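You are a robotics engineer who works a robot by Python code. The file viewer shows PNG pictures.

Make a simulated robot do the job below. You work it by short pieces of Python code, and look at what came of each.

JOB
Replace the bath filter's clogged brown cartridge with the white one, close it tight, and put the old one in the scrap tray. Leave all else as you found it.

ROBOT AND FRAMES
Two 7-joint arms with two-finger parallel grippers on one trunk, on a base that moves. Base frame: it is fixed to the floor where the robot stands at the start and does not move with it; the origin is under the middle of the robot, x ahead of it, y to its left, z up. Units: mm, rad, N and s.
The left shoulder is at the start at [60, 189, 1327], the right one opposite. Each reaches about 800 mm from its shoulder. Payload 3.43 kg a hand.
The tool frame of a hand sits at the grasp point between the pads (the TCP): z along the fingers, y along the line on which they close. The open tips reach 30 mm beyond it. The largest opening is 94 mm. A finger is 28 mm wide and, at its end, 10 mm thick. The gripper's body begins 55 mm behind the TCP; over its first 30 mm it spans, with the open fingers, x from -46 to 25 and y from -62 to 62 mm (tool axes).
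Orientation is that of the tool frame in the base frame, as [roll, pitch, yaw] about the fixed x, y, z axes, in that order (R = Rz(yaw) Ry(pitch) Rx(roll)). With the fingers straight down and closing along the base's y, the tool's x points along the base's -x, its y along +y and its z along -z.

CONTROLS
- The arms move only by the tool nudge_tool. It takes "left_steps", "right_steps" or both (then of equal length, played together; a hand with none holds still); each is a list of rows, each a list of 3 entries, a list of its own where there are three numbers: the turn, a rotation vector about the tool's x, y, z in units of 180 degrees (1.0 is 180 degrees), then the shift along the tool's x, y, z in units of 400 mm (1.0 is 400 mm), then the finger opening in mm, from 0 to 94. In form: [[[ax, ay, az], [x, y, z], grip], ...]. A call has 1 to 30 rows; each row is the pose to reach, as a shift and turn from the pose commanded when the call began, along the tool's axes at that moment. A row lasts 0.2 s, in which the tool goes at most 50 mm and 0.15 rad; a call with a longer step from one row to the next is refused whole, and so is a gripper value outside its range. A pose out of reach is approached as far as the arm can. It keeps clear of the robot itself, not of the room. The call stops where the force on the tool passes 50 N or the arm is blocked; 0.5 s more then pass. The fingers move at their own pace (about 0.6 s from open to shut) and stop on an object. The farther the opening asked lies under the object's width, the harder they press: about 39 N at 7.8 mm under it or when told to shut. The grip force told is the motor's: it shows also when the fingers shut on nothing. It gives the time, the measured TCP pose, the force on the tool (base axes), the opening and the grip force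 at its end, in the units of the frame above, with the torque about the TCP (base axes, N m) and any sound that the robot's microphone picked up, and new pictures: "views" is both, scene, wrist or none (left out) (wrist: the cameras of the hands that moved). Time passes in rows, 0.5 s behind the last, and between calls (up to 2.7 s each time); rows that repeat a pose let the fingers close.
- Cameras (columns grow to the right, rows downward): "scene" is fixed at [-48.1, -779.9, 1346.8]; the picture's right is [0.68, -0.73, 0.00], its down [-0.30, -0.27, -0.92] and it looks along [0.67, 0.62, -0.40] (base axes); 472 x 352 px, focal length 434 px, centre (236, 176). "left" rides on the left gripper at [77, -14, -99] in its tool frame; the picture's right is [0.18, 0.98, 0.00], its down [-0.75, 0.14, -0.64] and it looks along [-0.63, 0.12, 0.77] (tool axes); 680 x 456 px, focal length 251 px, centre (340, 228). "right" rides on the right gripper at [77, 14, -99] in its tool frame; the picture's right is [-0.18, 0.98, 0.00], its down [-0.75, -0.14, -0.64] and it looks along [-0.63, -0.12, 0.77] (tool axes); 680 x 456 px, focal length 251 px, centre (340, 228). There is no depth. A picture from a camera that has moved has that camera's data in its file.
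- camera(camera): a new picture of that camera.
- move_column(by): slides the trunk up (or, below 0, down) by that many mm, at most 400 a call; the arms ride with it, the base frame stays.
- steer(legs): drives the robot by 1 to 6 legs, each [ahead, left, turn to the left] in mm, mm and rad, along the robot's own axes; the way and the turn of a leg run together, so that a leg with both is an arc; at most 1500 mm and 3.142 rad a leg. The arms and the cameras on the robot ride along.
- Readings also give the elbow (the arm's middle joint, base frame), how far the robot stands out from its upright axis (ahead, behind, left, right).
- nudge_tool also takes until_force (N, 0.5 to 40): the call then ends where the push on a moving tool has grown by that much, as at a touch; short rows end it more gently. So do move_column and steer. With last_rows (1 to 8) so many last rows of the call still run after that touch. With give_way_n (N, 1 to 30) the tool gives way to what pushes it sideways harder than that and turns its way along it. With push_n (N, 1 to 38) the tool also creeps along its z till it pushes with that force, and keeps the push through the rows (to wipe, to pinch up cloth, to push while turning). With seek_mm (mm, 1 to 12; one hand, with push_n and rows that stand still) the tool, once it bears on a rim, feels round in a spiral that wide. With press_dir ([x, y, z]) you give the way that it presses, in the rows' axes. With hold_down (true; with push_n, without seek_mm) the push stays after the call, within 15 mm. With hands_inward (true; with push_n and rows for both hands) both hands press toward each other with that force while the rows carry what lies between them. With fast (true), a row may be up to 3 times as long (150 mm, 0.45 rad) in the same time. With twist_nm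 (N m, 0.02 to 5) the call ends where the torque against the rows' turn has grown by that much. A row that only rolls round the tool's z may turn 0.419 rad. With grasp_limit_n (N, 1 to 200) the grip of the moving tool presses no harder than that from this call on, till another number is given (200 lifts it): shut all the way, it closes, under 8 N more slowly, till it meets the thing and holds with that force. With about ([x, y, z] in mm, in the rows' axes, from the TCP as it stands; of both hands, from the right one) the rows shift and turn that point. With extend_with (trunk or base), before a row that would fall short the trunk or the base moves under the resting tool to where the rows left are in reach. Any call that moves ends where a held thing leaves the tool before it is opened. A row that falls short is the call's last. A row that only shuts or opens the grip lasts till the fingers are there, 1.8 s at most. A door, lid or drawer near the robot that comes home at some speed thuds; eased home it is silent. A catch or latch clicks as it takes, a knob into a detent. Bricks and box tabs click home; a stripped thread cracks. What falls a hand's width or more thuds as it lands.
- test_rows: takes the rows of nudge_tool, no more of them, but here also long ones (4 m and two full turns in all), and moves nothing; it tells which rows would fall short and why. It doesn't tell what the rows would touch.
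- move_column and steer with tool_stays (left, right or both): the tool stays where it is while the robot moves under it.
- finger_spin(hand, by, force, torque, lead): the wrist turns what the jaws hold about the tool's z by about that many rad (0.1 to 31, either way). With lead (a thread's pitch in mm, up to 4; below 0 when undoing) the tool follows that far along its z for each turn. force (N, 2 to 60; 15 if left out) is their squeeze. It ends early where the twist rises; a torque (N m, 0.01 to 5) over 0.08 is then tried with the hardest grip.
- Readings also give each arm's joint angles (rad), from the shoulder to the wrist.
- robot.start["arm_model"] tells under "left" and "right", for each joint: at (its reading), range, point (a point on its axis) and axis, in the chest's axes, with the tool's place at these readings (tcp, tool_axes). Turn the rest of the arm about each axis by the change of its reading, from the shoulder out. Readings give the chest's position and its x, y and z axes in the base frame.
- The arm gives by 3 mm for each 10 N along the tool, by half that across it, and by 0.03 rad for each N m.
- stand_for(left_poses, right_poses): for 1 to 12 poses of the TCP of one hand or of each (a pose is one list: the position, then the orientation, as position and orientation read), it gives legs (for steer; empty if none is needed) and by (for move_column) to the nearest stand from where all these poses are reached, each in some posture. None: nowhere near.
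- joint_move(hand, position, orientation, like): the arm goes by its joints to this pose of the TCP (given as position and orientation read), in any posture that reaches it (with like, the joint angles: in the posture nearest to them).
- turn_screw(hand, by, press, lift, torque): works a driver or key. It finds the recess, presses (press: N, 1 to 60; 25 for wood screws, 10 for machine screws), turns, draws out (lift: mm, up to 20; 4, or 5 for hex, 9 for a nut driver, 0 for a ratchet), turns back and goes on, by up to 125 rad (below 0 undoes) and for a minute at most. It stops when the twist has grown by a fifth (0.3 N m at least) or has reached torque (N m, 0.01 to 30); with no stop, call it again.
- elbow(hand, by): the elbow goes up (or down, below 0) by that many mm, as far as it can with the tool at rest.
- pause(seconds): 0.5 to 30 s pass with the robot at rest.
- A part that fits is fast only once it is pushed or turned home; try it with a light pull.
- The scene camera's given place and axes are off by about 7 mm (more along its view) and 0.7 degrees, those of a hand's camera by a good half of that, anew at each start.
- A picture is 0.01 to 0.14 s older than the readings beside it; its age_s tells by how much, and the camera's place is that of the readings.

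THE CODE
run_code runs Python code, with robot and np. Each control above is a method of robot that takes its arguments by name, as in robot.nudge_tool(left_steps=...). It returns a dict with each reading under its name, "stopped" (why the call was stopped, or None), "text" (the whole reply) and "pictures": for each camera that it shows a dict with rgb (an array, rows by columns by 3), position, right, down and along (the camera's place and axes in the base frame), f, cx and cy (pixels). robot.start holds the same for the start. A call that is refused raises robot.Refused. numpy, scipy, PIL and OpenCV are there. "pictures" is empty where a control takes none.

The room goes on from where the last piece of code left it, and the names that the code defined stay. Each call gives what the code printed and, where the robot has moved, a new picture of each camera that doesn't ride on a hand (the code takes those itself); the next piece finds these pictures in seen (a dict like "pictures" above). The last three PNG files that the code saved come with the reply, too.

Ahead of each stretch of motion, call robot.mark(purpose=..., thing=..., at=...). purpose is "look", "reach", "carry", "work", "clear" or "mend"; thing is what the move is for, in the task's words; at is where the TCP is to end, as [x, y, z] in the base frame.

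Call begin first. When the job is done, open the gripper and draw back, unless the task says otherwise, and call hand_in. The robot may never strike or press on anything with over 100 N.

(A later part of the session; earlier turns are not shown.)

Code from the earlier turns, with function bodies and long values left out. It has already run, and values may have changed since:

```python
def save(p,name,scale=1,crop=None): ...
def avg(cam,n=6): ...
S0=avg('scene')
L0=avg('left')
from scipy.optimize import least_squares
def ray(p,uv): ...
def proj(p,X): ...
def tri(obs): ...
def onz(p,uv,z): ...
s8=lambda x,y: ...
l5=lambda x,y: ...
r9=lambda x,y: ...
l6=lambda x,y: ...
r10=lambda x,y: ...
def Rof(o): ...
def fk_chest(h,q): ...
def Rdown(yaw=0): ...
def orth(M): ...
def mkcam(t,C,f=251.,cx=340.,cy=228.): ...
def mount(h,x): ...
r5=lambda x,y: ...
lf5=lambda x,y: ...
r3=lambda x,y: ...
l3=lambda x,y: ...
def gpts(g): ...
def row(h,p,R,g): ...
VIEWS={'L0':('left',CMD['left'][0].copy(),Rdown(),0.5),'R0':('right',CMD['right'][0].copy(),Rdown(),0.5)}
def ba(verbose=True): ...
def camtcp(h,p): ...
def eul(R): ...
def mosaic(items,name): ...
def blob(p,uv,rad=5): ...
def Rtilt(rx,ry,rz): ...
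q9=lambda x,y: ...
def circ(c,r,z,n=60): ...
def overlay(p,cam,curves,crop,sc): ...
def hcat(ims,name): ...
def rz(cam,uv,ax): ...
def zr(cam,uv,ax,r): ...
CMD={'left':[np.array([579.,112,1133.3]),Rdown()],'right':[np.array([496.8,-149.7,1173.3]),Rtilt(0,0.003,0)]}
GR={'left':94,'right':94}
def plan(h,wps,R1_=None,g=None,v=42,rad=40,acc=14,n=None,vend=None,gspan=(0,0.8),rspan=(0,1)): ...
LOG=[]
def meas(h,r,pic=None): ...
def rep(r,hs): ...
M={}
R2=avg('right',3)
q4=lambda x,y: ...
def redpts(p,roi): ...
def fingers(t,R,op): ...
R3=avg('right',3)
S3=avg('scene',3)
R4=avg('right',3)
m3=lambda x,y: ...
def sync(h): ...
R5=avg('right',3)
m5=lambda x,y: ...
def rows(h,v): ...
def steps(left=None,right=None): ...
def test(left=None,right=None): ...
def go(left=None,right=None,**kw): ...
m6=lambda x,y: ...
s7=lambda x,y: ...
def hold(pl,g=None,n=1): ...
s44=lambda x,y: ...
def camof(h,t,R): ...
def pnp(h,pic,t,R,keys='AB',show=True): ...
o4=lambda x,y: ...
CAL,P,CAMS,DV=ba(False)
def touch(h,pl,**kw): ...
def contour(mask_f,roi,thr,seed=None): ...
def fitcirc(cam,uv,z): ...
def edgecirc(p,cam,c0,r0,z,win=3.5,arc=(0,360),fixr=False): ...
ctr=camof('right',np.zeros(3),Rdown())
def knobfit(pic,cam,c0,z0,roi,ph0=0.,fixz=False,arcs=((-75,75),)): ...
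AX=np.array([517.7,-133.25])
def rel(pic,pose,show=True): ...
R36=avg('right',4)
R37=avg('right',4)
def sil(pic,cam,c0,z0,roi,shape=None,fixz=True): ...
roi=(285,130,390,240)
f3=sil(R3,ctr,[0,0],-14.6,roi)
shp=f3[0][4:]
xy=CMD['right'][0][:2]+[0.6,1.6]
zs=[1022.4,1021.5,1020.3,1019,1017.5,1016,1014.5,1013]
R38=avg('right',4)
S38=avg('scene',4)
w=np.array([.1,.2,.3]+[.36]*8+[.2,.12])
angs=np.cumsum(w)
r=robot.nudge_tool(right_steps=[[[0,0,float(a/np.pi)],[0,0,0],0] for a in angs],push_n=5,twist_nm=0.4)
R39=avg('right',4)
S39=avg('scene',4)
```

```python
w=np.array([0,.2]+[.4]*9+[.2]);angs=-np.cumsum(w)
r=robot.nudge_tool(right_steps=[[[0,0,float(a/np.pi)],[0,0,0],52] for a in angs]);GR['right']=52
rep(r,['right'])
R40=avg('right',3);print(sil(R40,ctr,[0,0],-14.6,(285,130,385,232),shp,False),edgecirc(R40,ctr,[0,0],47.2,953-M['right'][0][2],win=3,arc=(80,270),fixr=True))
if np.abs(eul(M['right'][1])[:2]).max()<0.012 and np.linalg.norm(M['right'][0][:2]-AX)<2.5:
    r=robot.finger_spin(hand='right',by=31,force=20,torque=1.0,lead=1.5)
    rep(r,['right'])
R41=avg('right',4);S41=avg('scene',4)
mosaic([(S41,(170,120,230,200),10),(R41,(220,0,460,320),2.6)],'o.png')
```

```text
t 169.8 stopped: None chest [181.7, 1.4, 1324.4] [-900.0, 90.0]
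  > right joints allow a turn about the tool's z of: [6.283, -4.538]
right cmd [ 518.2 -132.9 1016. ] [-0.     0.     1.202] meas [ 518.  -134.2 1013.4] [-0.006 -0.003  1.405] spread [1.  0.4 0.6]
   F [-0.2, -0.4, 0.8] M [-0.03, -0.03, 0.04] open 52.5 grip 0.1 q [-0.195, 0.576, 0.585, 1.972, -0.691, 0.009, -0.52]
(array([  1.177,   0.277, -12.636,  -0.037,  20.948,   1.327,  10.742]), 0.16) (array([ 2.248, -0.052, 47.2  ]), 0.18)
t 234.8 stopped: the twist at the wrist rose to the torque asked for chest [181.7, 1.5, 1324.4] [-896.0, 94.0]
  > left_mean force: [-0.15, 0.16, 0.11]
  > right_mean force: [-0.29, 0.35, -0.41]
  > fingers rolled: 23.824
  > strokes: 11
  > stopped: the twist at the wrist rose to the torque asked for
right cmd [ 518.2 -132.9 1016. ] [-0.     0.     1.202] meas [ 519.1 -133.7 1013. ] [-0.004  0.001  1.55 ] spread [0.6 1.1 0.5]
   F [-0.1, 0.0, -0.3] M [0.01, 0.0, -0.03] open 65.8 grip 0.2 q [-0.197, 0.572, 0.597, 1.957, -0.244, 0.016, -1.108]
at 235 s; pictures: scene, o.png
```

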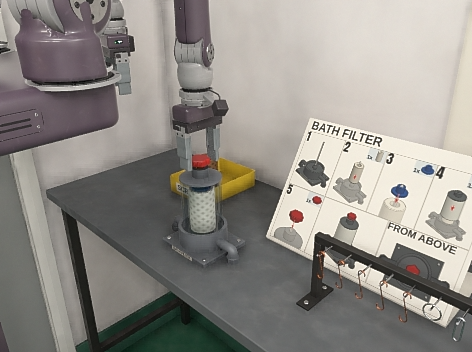

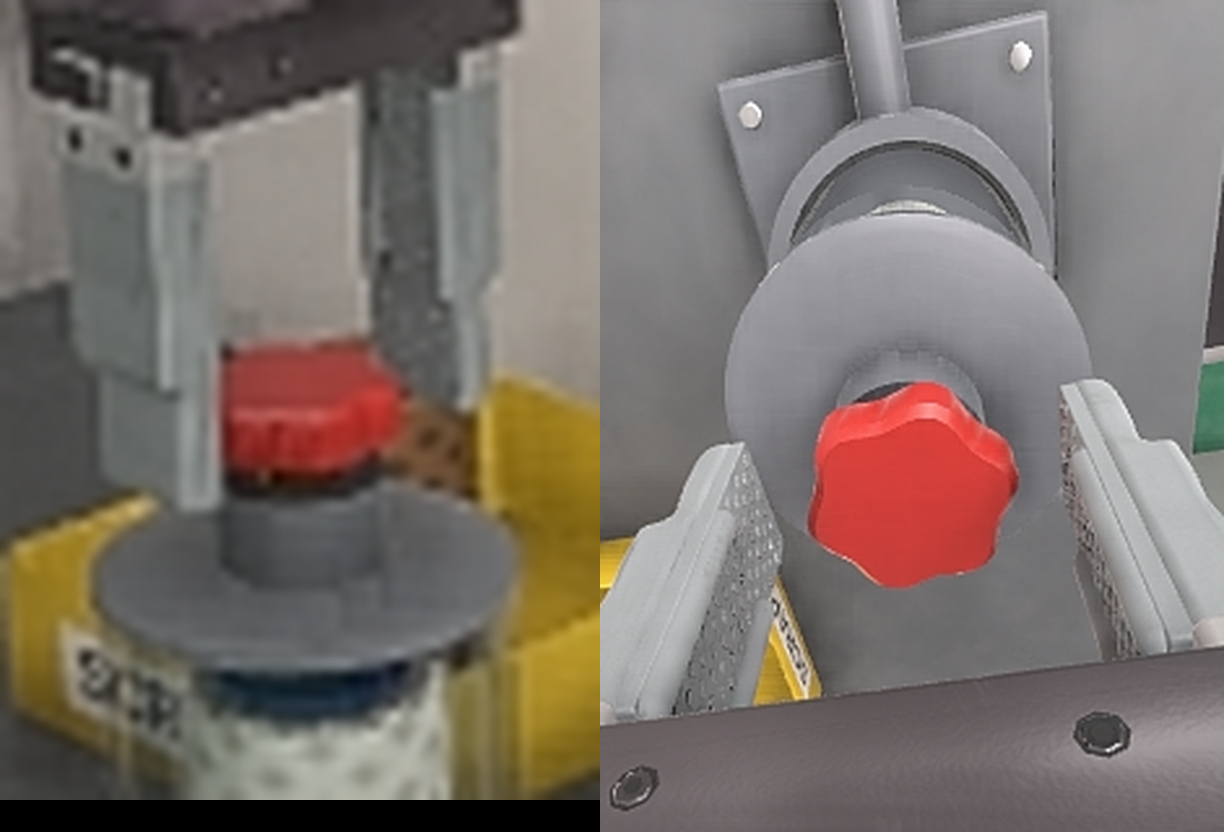

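```python
for n_,p_,pose in (('R2',R2,VIEWS['R2'][1:3]),('R3',R3,VIEWS['R3'][1:3]),('R4',R4,VIEWS['R4'][1:3]),('R39',R39,(np.array([519.4,-133,1016.]),Rdown(-2.603))),('R41',R41,M['right'])):
    z_=pose[0][2]
    f=sil(p_,ctr,[0,0],997-z_,(285,110,390,240),shp,False)
    lid=edgecirc(p_,ctr,[0,0],47.2,953-z_,win=4,arc=(60,300))
    print(n_,f,'top z',round(f[0][2]+z_,1),'phase',round(np.degrees(f[0][3]+eul(pose[1])[2])%60,1),'lid',lid)
L41=avg('left',3)
mosaic([(S0,(180,145,220,185),12),(S3,(180,145,220,185),12),(S41,(180,145,220,185),12)],'o.png');save(L41,'l.png',5,(0,60,200,220))
```

```text
R2 (array([  1.602,  -0.417, -45.466,  -0.002,  20.948,   1.326,  10.742]), 0.16) top z 995.5 phase 57.9 lid (array([ 1.834, -0.132, 47.127]), 0.11)
R3 (array([ -1.358,   0.079, -14.466,   0.   ,  20.948,   1.325,  10.742]), 0.26) top z 995.4 phase 57.2 lid (array([-1.174,  0.136, 47.141]), 0.11)
R4 (array([ -1.189,   0.7  , -15.666,  -0.073,  20.948,   1.326,  10.742]), 0.18) top z 1001.7 phase 48.5 lid (array([-1.518,  0.385, 47.05 ]), 0.17)
R39 (array([ -0.338,   0.368, -14.67 ,   0.828,  20.948,   1.327,  10.742]), 0.15) top z 1001.3 phase 18.3 lid (array([ 0.653, -0.005, 47.428]), 0.14)
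R41 (array([  0.31 ,   0.224, -16.247,  -0.393,  20.948,   1.327,  10.742]), 0.14) top z 996.7 phase 6.3 lid (array([ 1.009, -0.38 , 47.07 ]), 0.21)
at 235 s; pictures: o.png, l.png
```

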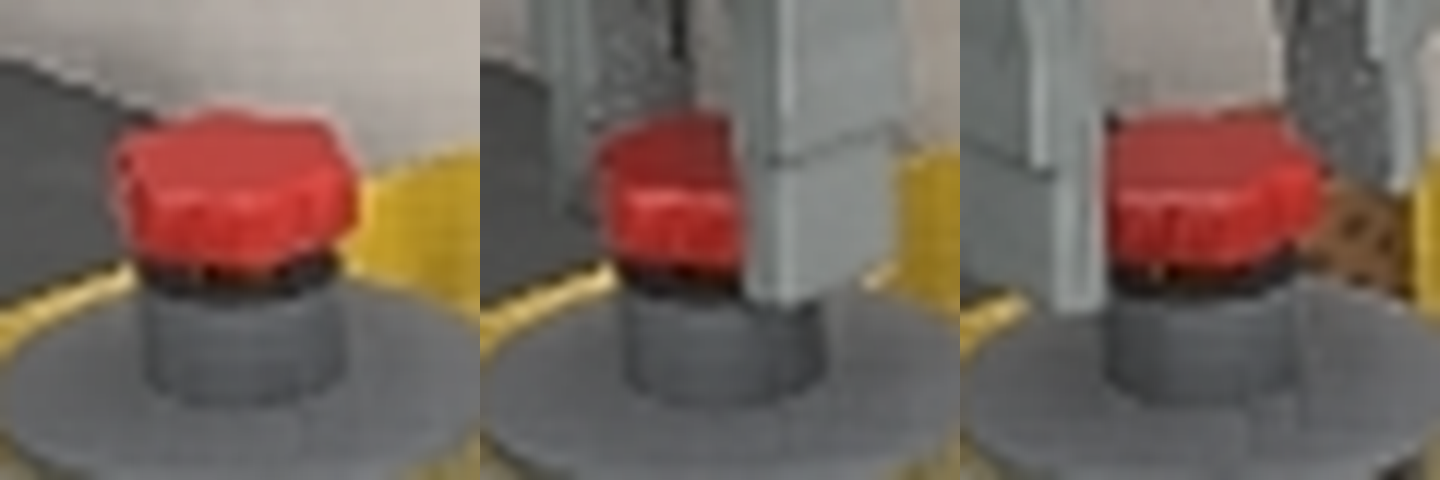

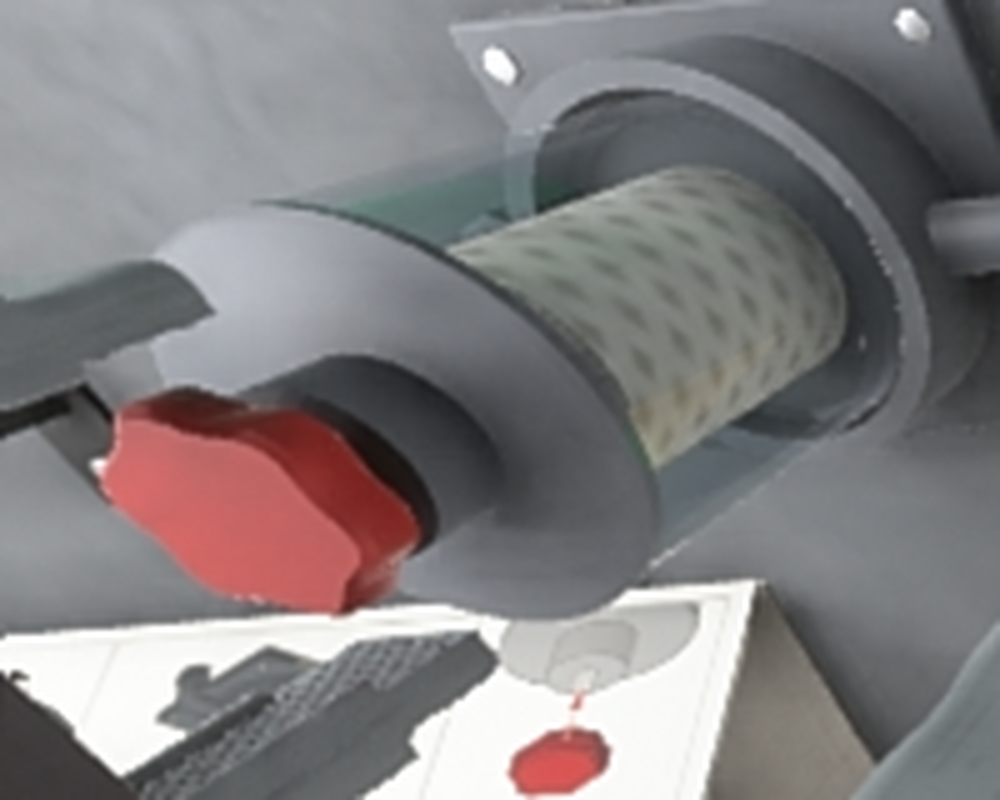

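```python
def rowprof(p):
    a=np.asarray(p['rgb'],float);m=((a[...,0]-a[...,1])/(a[...,0]+a[...,1]+1))[150:172,196:205]
    return (m.mean(1)).round(2)
S42=avg('scene',8)
print(rowprof(S0));print(rowprof(S42))
for p_ in (S0,S42): print(np.asarray(p_['rgb'])[163:172,196:205,0].mean(1).round(0))
rl=robot.camera(camera='left')['pictures']['left'];t,R,_=meas('left',LOG[-1],rl);t,R=pnp('left',L41,t,R,keys='ABD');cl=camof('left',t,R)
def knobcurve(c,z,ph):
    a=np.linspace(0,2*np.pi,90);rr=shp[0]+shp[1]*np.cos(6*(a-ph));return np.c_[c[0]+rr*np.cos(a),c[1]+rr*np.sin(a),np.full(90,z)]
cc=[517.8,-133.2]
hcat([overlay(L0,CAMS['L0'],[knobcurve(cc,995.4,np.radians(57.5)),circ(cc,19,975.5),circ(cc,47.2,955)],(65,135,175,225),6),overlay(L41,cl,[knobcurve(cc,995.4,np.radians(6.3)),circ(cc,19,975.5),circ(cc,47.2,955)],(15,95,140,195),6)],'o.png')
```

```text
[ 0.02  0.02  0.03  0.07  0.19  0.38  0.43  0.45  0.45  0.46  0.48  0.47  0.52  0.56  0.56  0.52  0.43  0.43  0.23  0.06  0.   -0.01]
[ 0.02  0.02  0.03  0.08  0.21  0.36  0.4   0.41  0.42  0.43  0.45  0.39  0.5   0.56  0.57  0.54  0.45  0.46  0.22  0.06  0.   -0.01]
[189. 186. 178. 156.  91.  59.  50.  80.  97.]
[159. 157. 149. 129.  73.  50.  45.  82.  91.]
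pnp [ 519.703  153.528 1129.928] [ 0.162 -0.575  0.229] [-0.001 -0.    -0.001] 4.1
at 235 s; pictures: o.png
```

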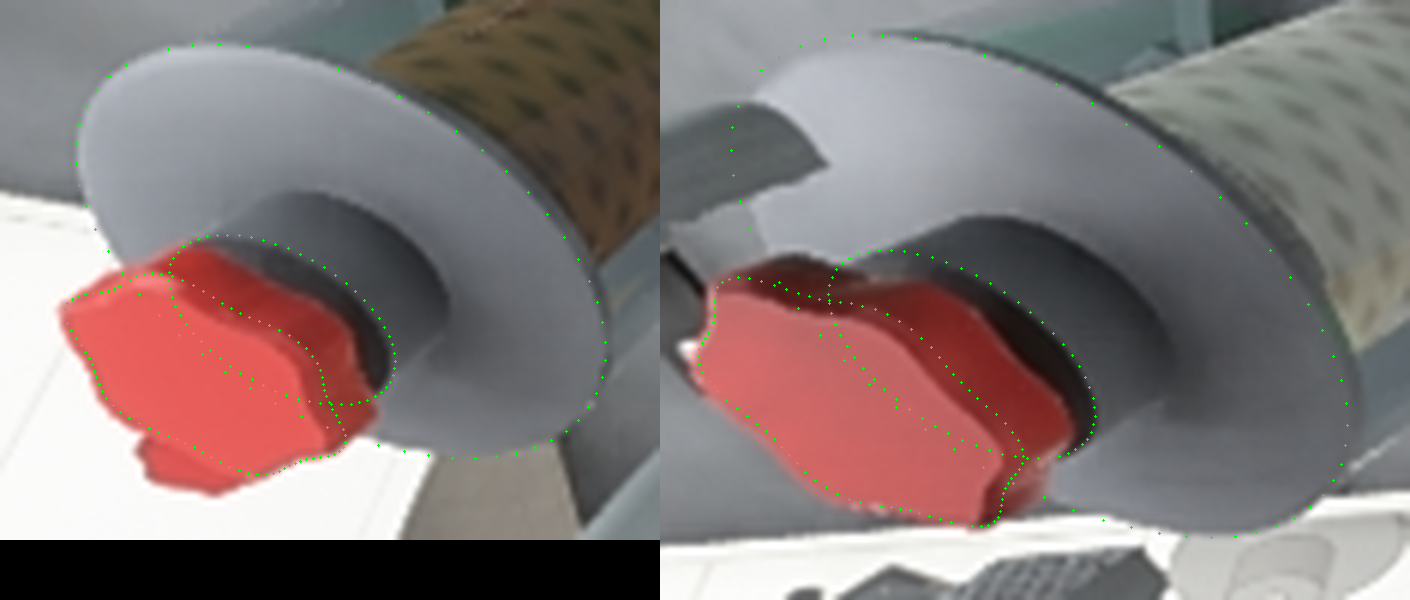

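```python
sync('right');GR['right']=66
robot.mark(purpose='clear',thing='red knob of the bath filter',at=[505,-200,1165])
p0=CMD['right'][0]
pl=plan('right',[[p0[0],p0[1],1100],[505,-200,1165]],Rdown(1.0),g=94,rad=50,gspan=(0,0.5))
if test(right=pl): r=go(right=pl)
S43=avg('scene',5);L43=avg('left',3);R43=avg('right',3)
mosaic([(S0,(30,100,472,352),1.6),(S43,(30,100,472,352),1.6)],'o.png');mosaic([(S43,(120,130,270,280),5),(L43,(0,20,400,280),1.7)],'l.png')
```

```text
every row is in reach
t 236.3 stopped: None chest [180.1, -1.4, 1326.3] [-896.0, 94.0]
  > right joints allow a turn about the tool's z of: [4.014, -1.92]
right cmd [ 505. -200. 1165.] [-0.  0.  1.] meas [ 504.3 -200.3 1163.1] [ 0.003 -0.001  1.   ] spread [0.7 0.7 0.4]
   F [-0.3, 0.9, 0.2] M [-0.01, 0.01, 0.02] open 93.8 grip 0.1 q [0.045, 0.213, 0.255, 2.307, 0.009, 0.367, -1.054]
at 236 s; pictures: scene, o.png, l.png
```

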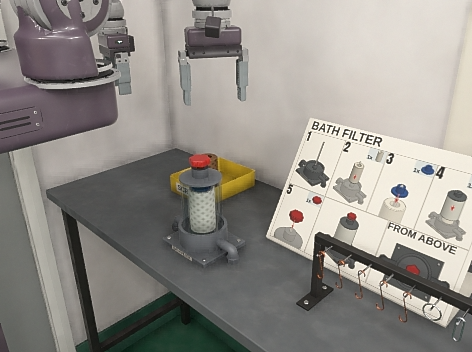

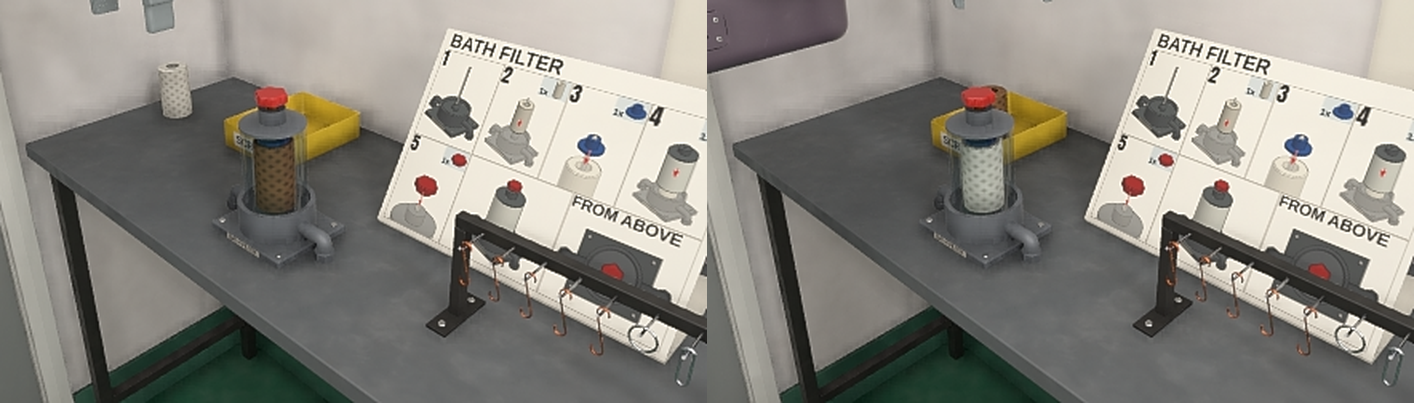

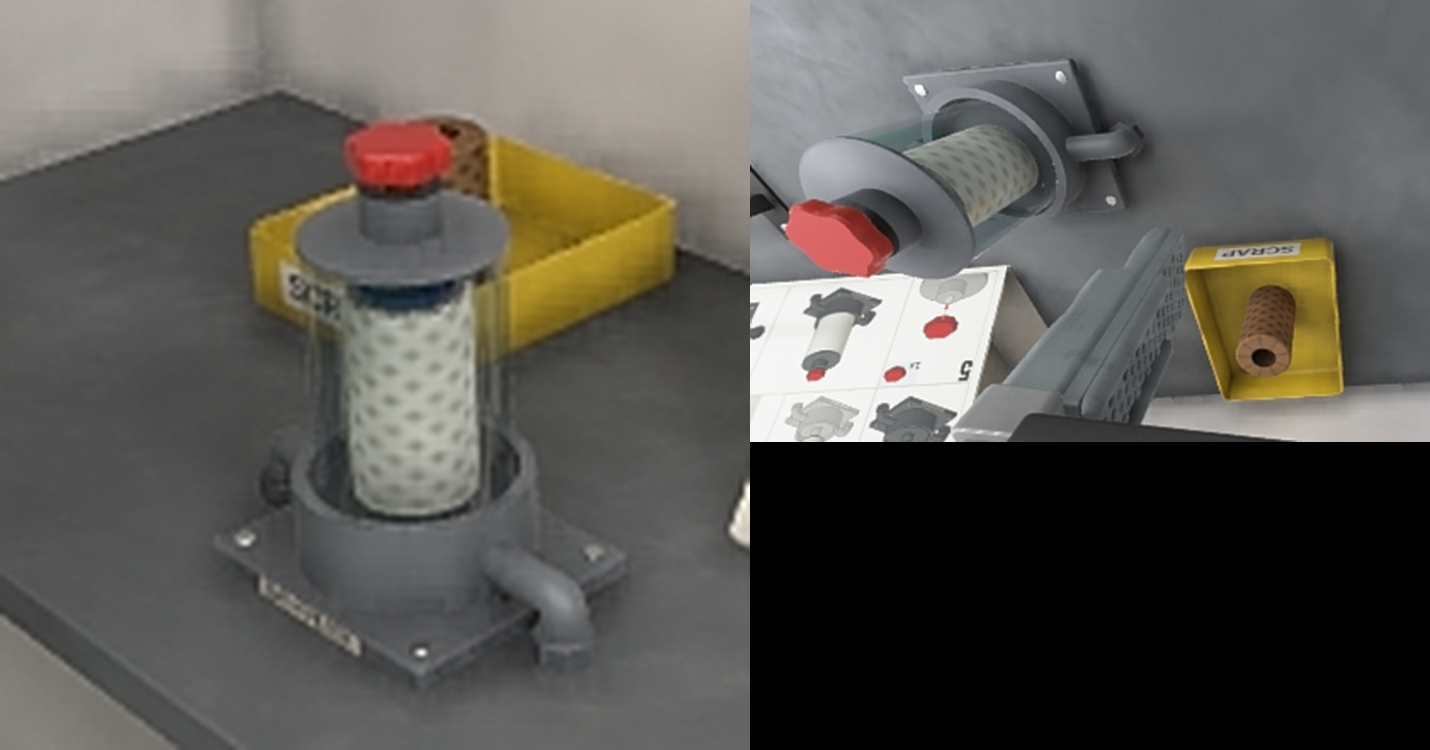

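Request:
hand_in()

```text
Handed in.
```

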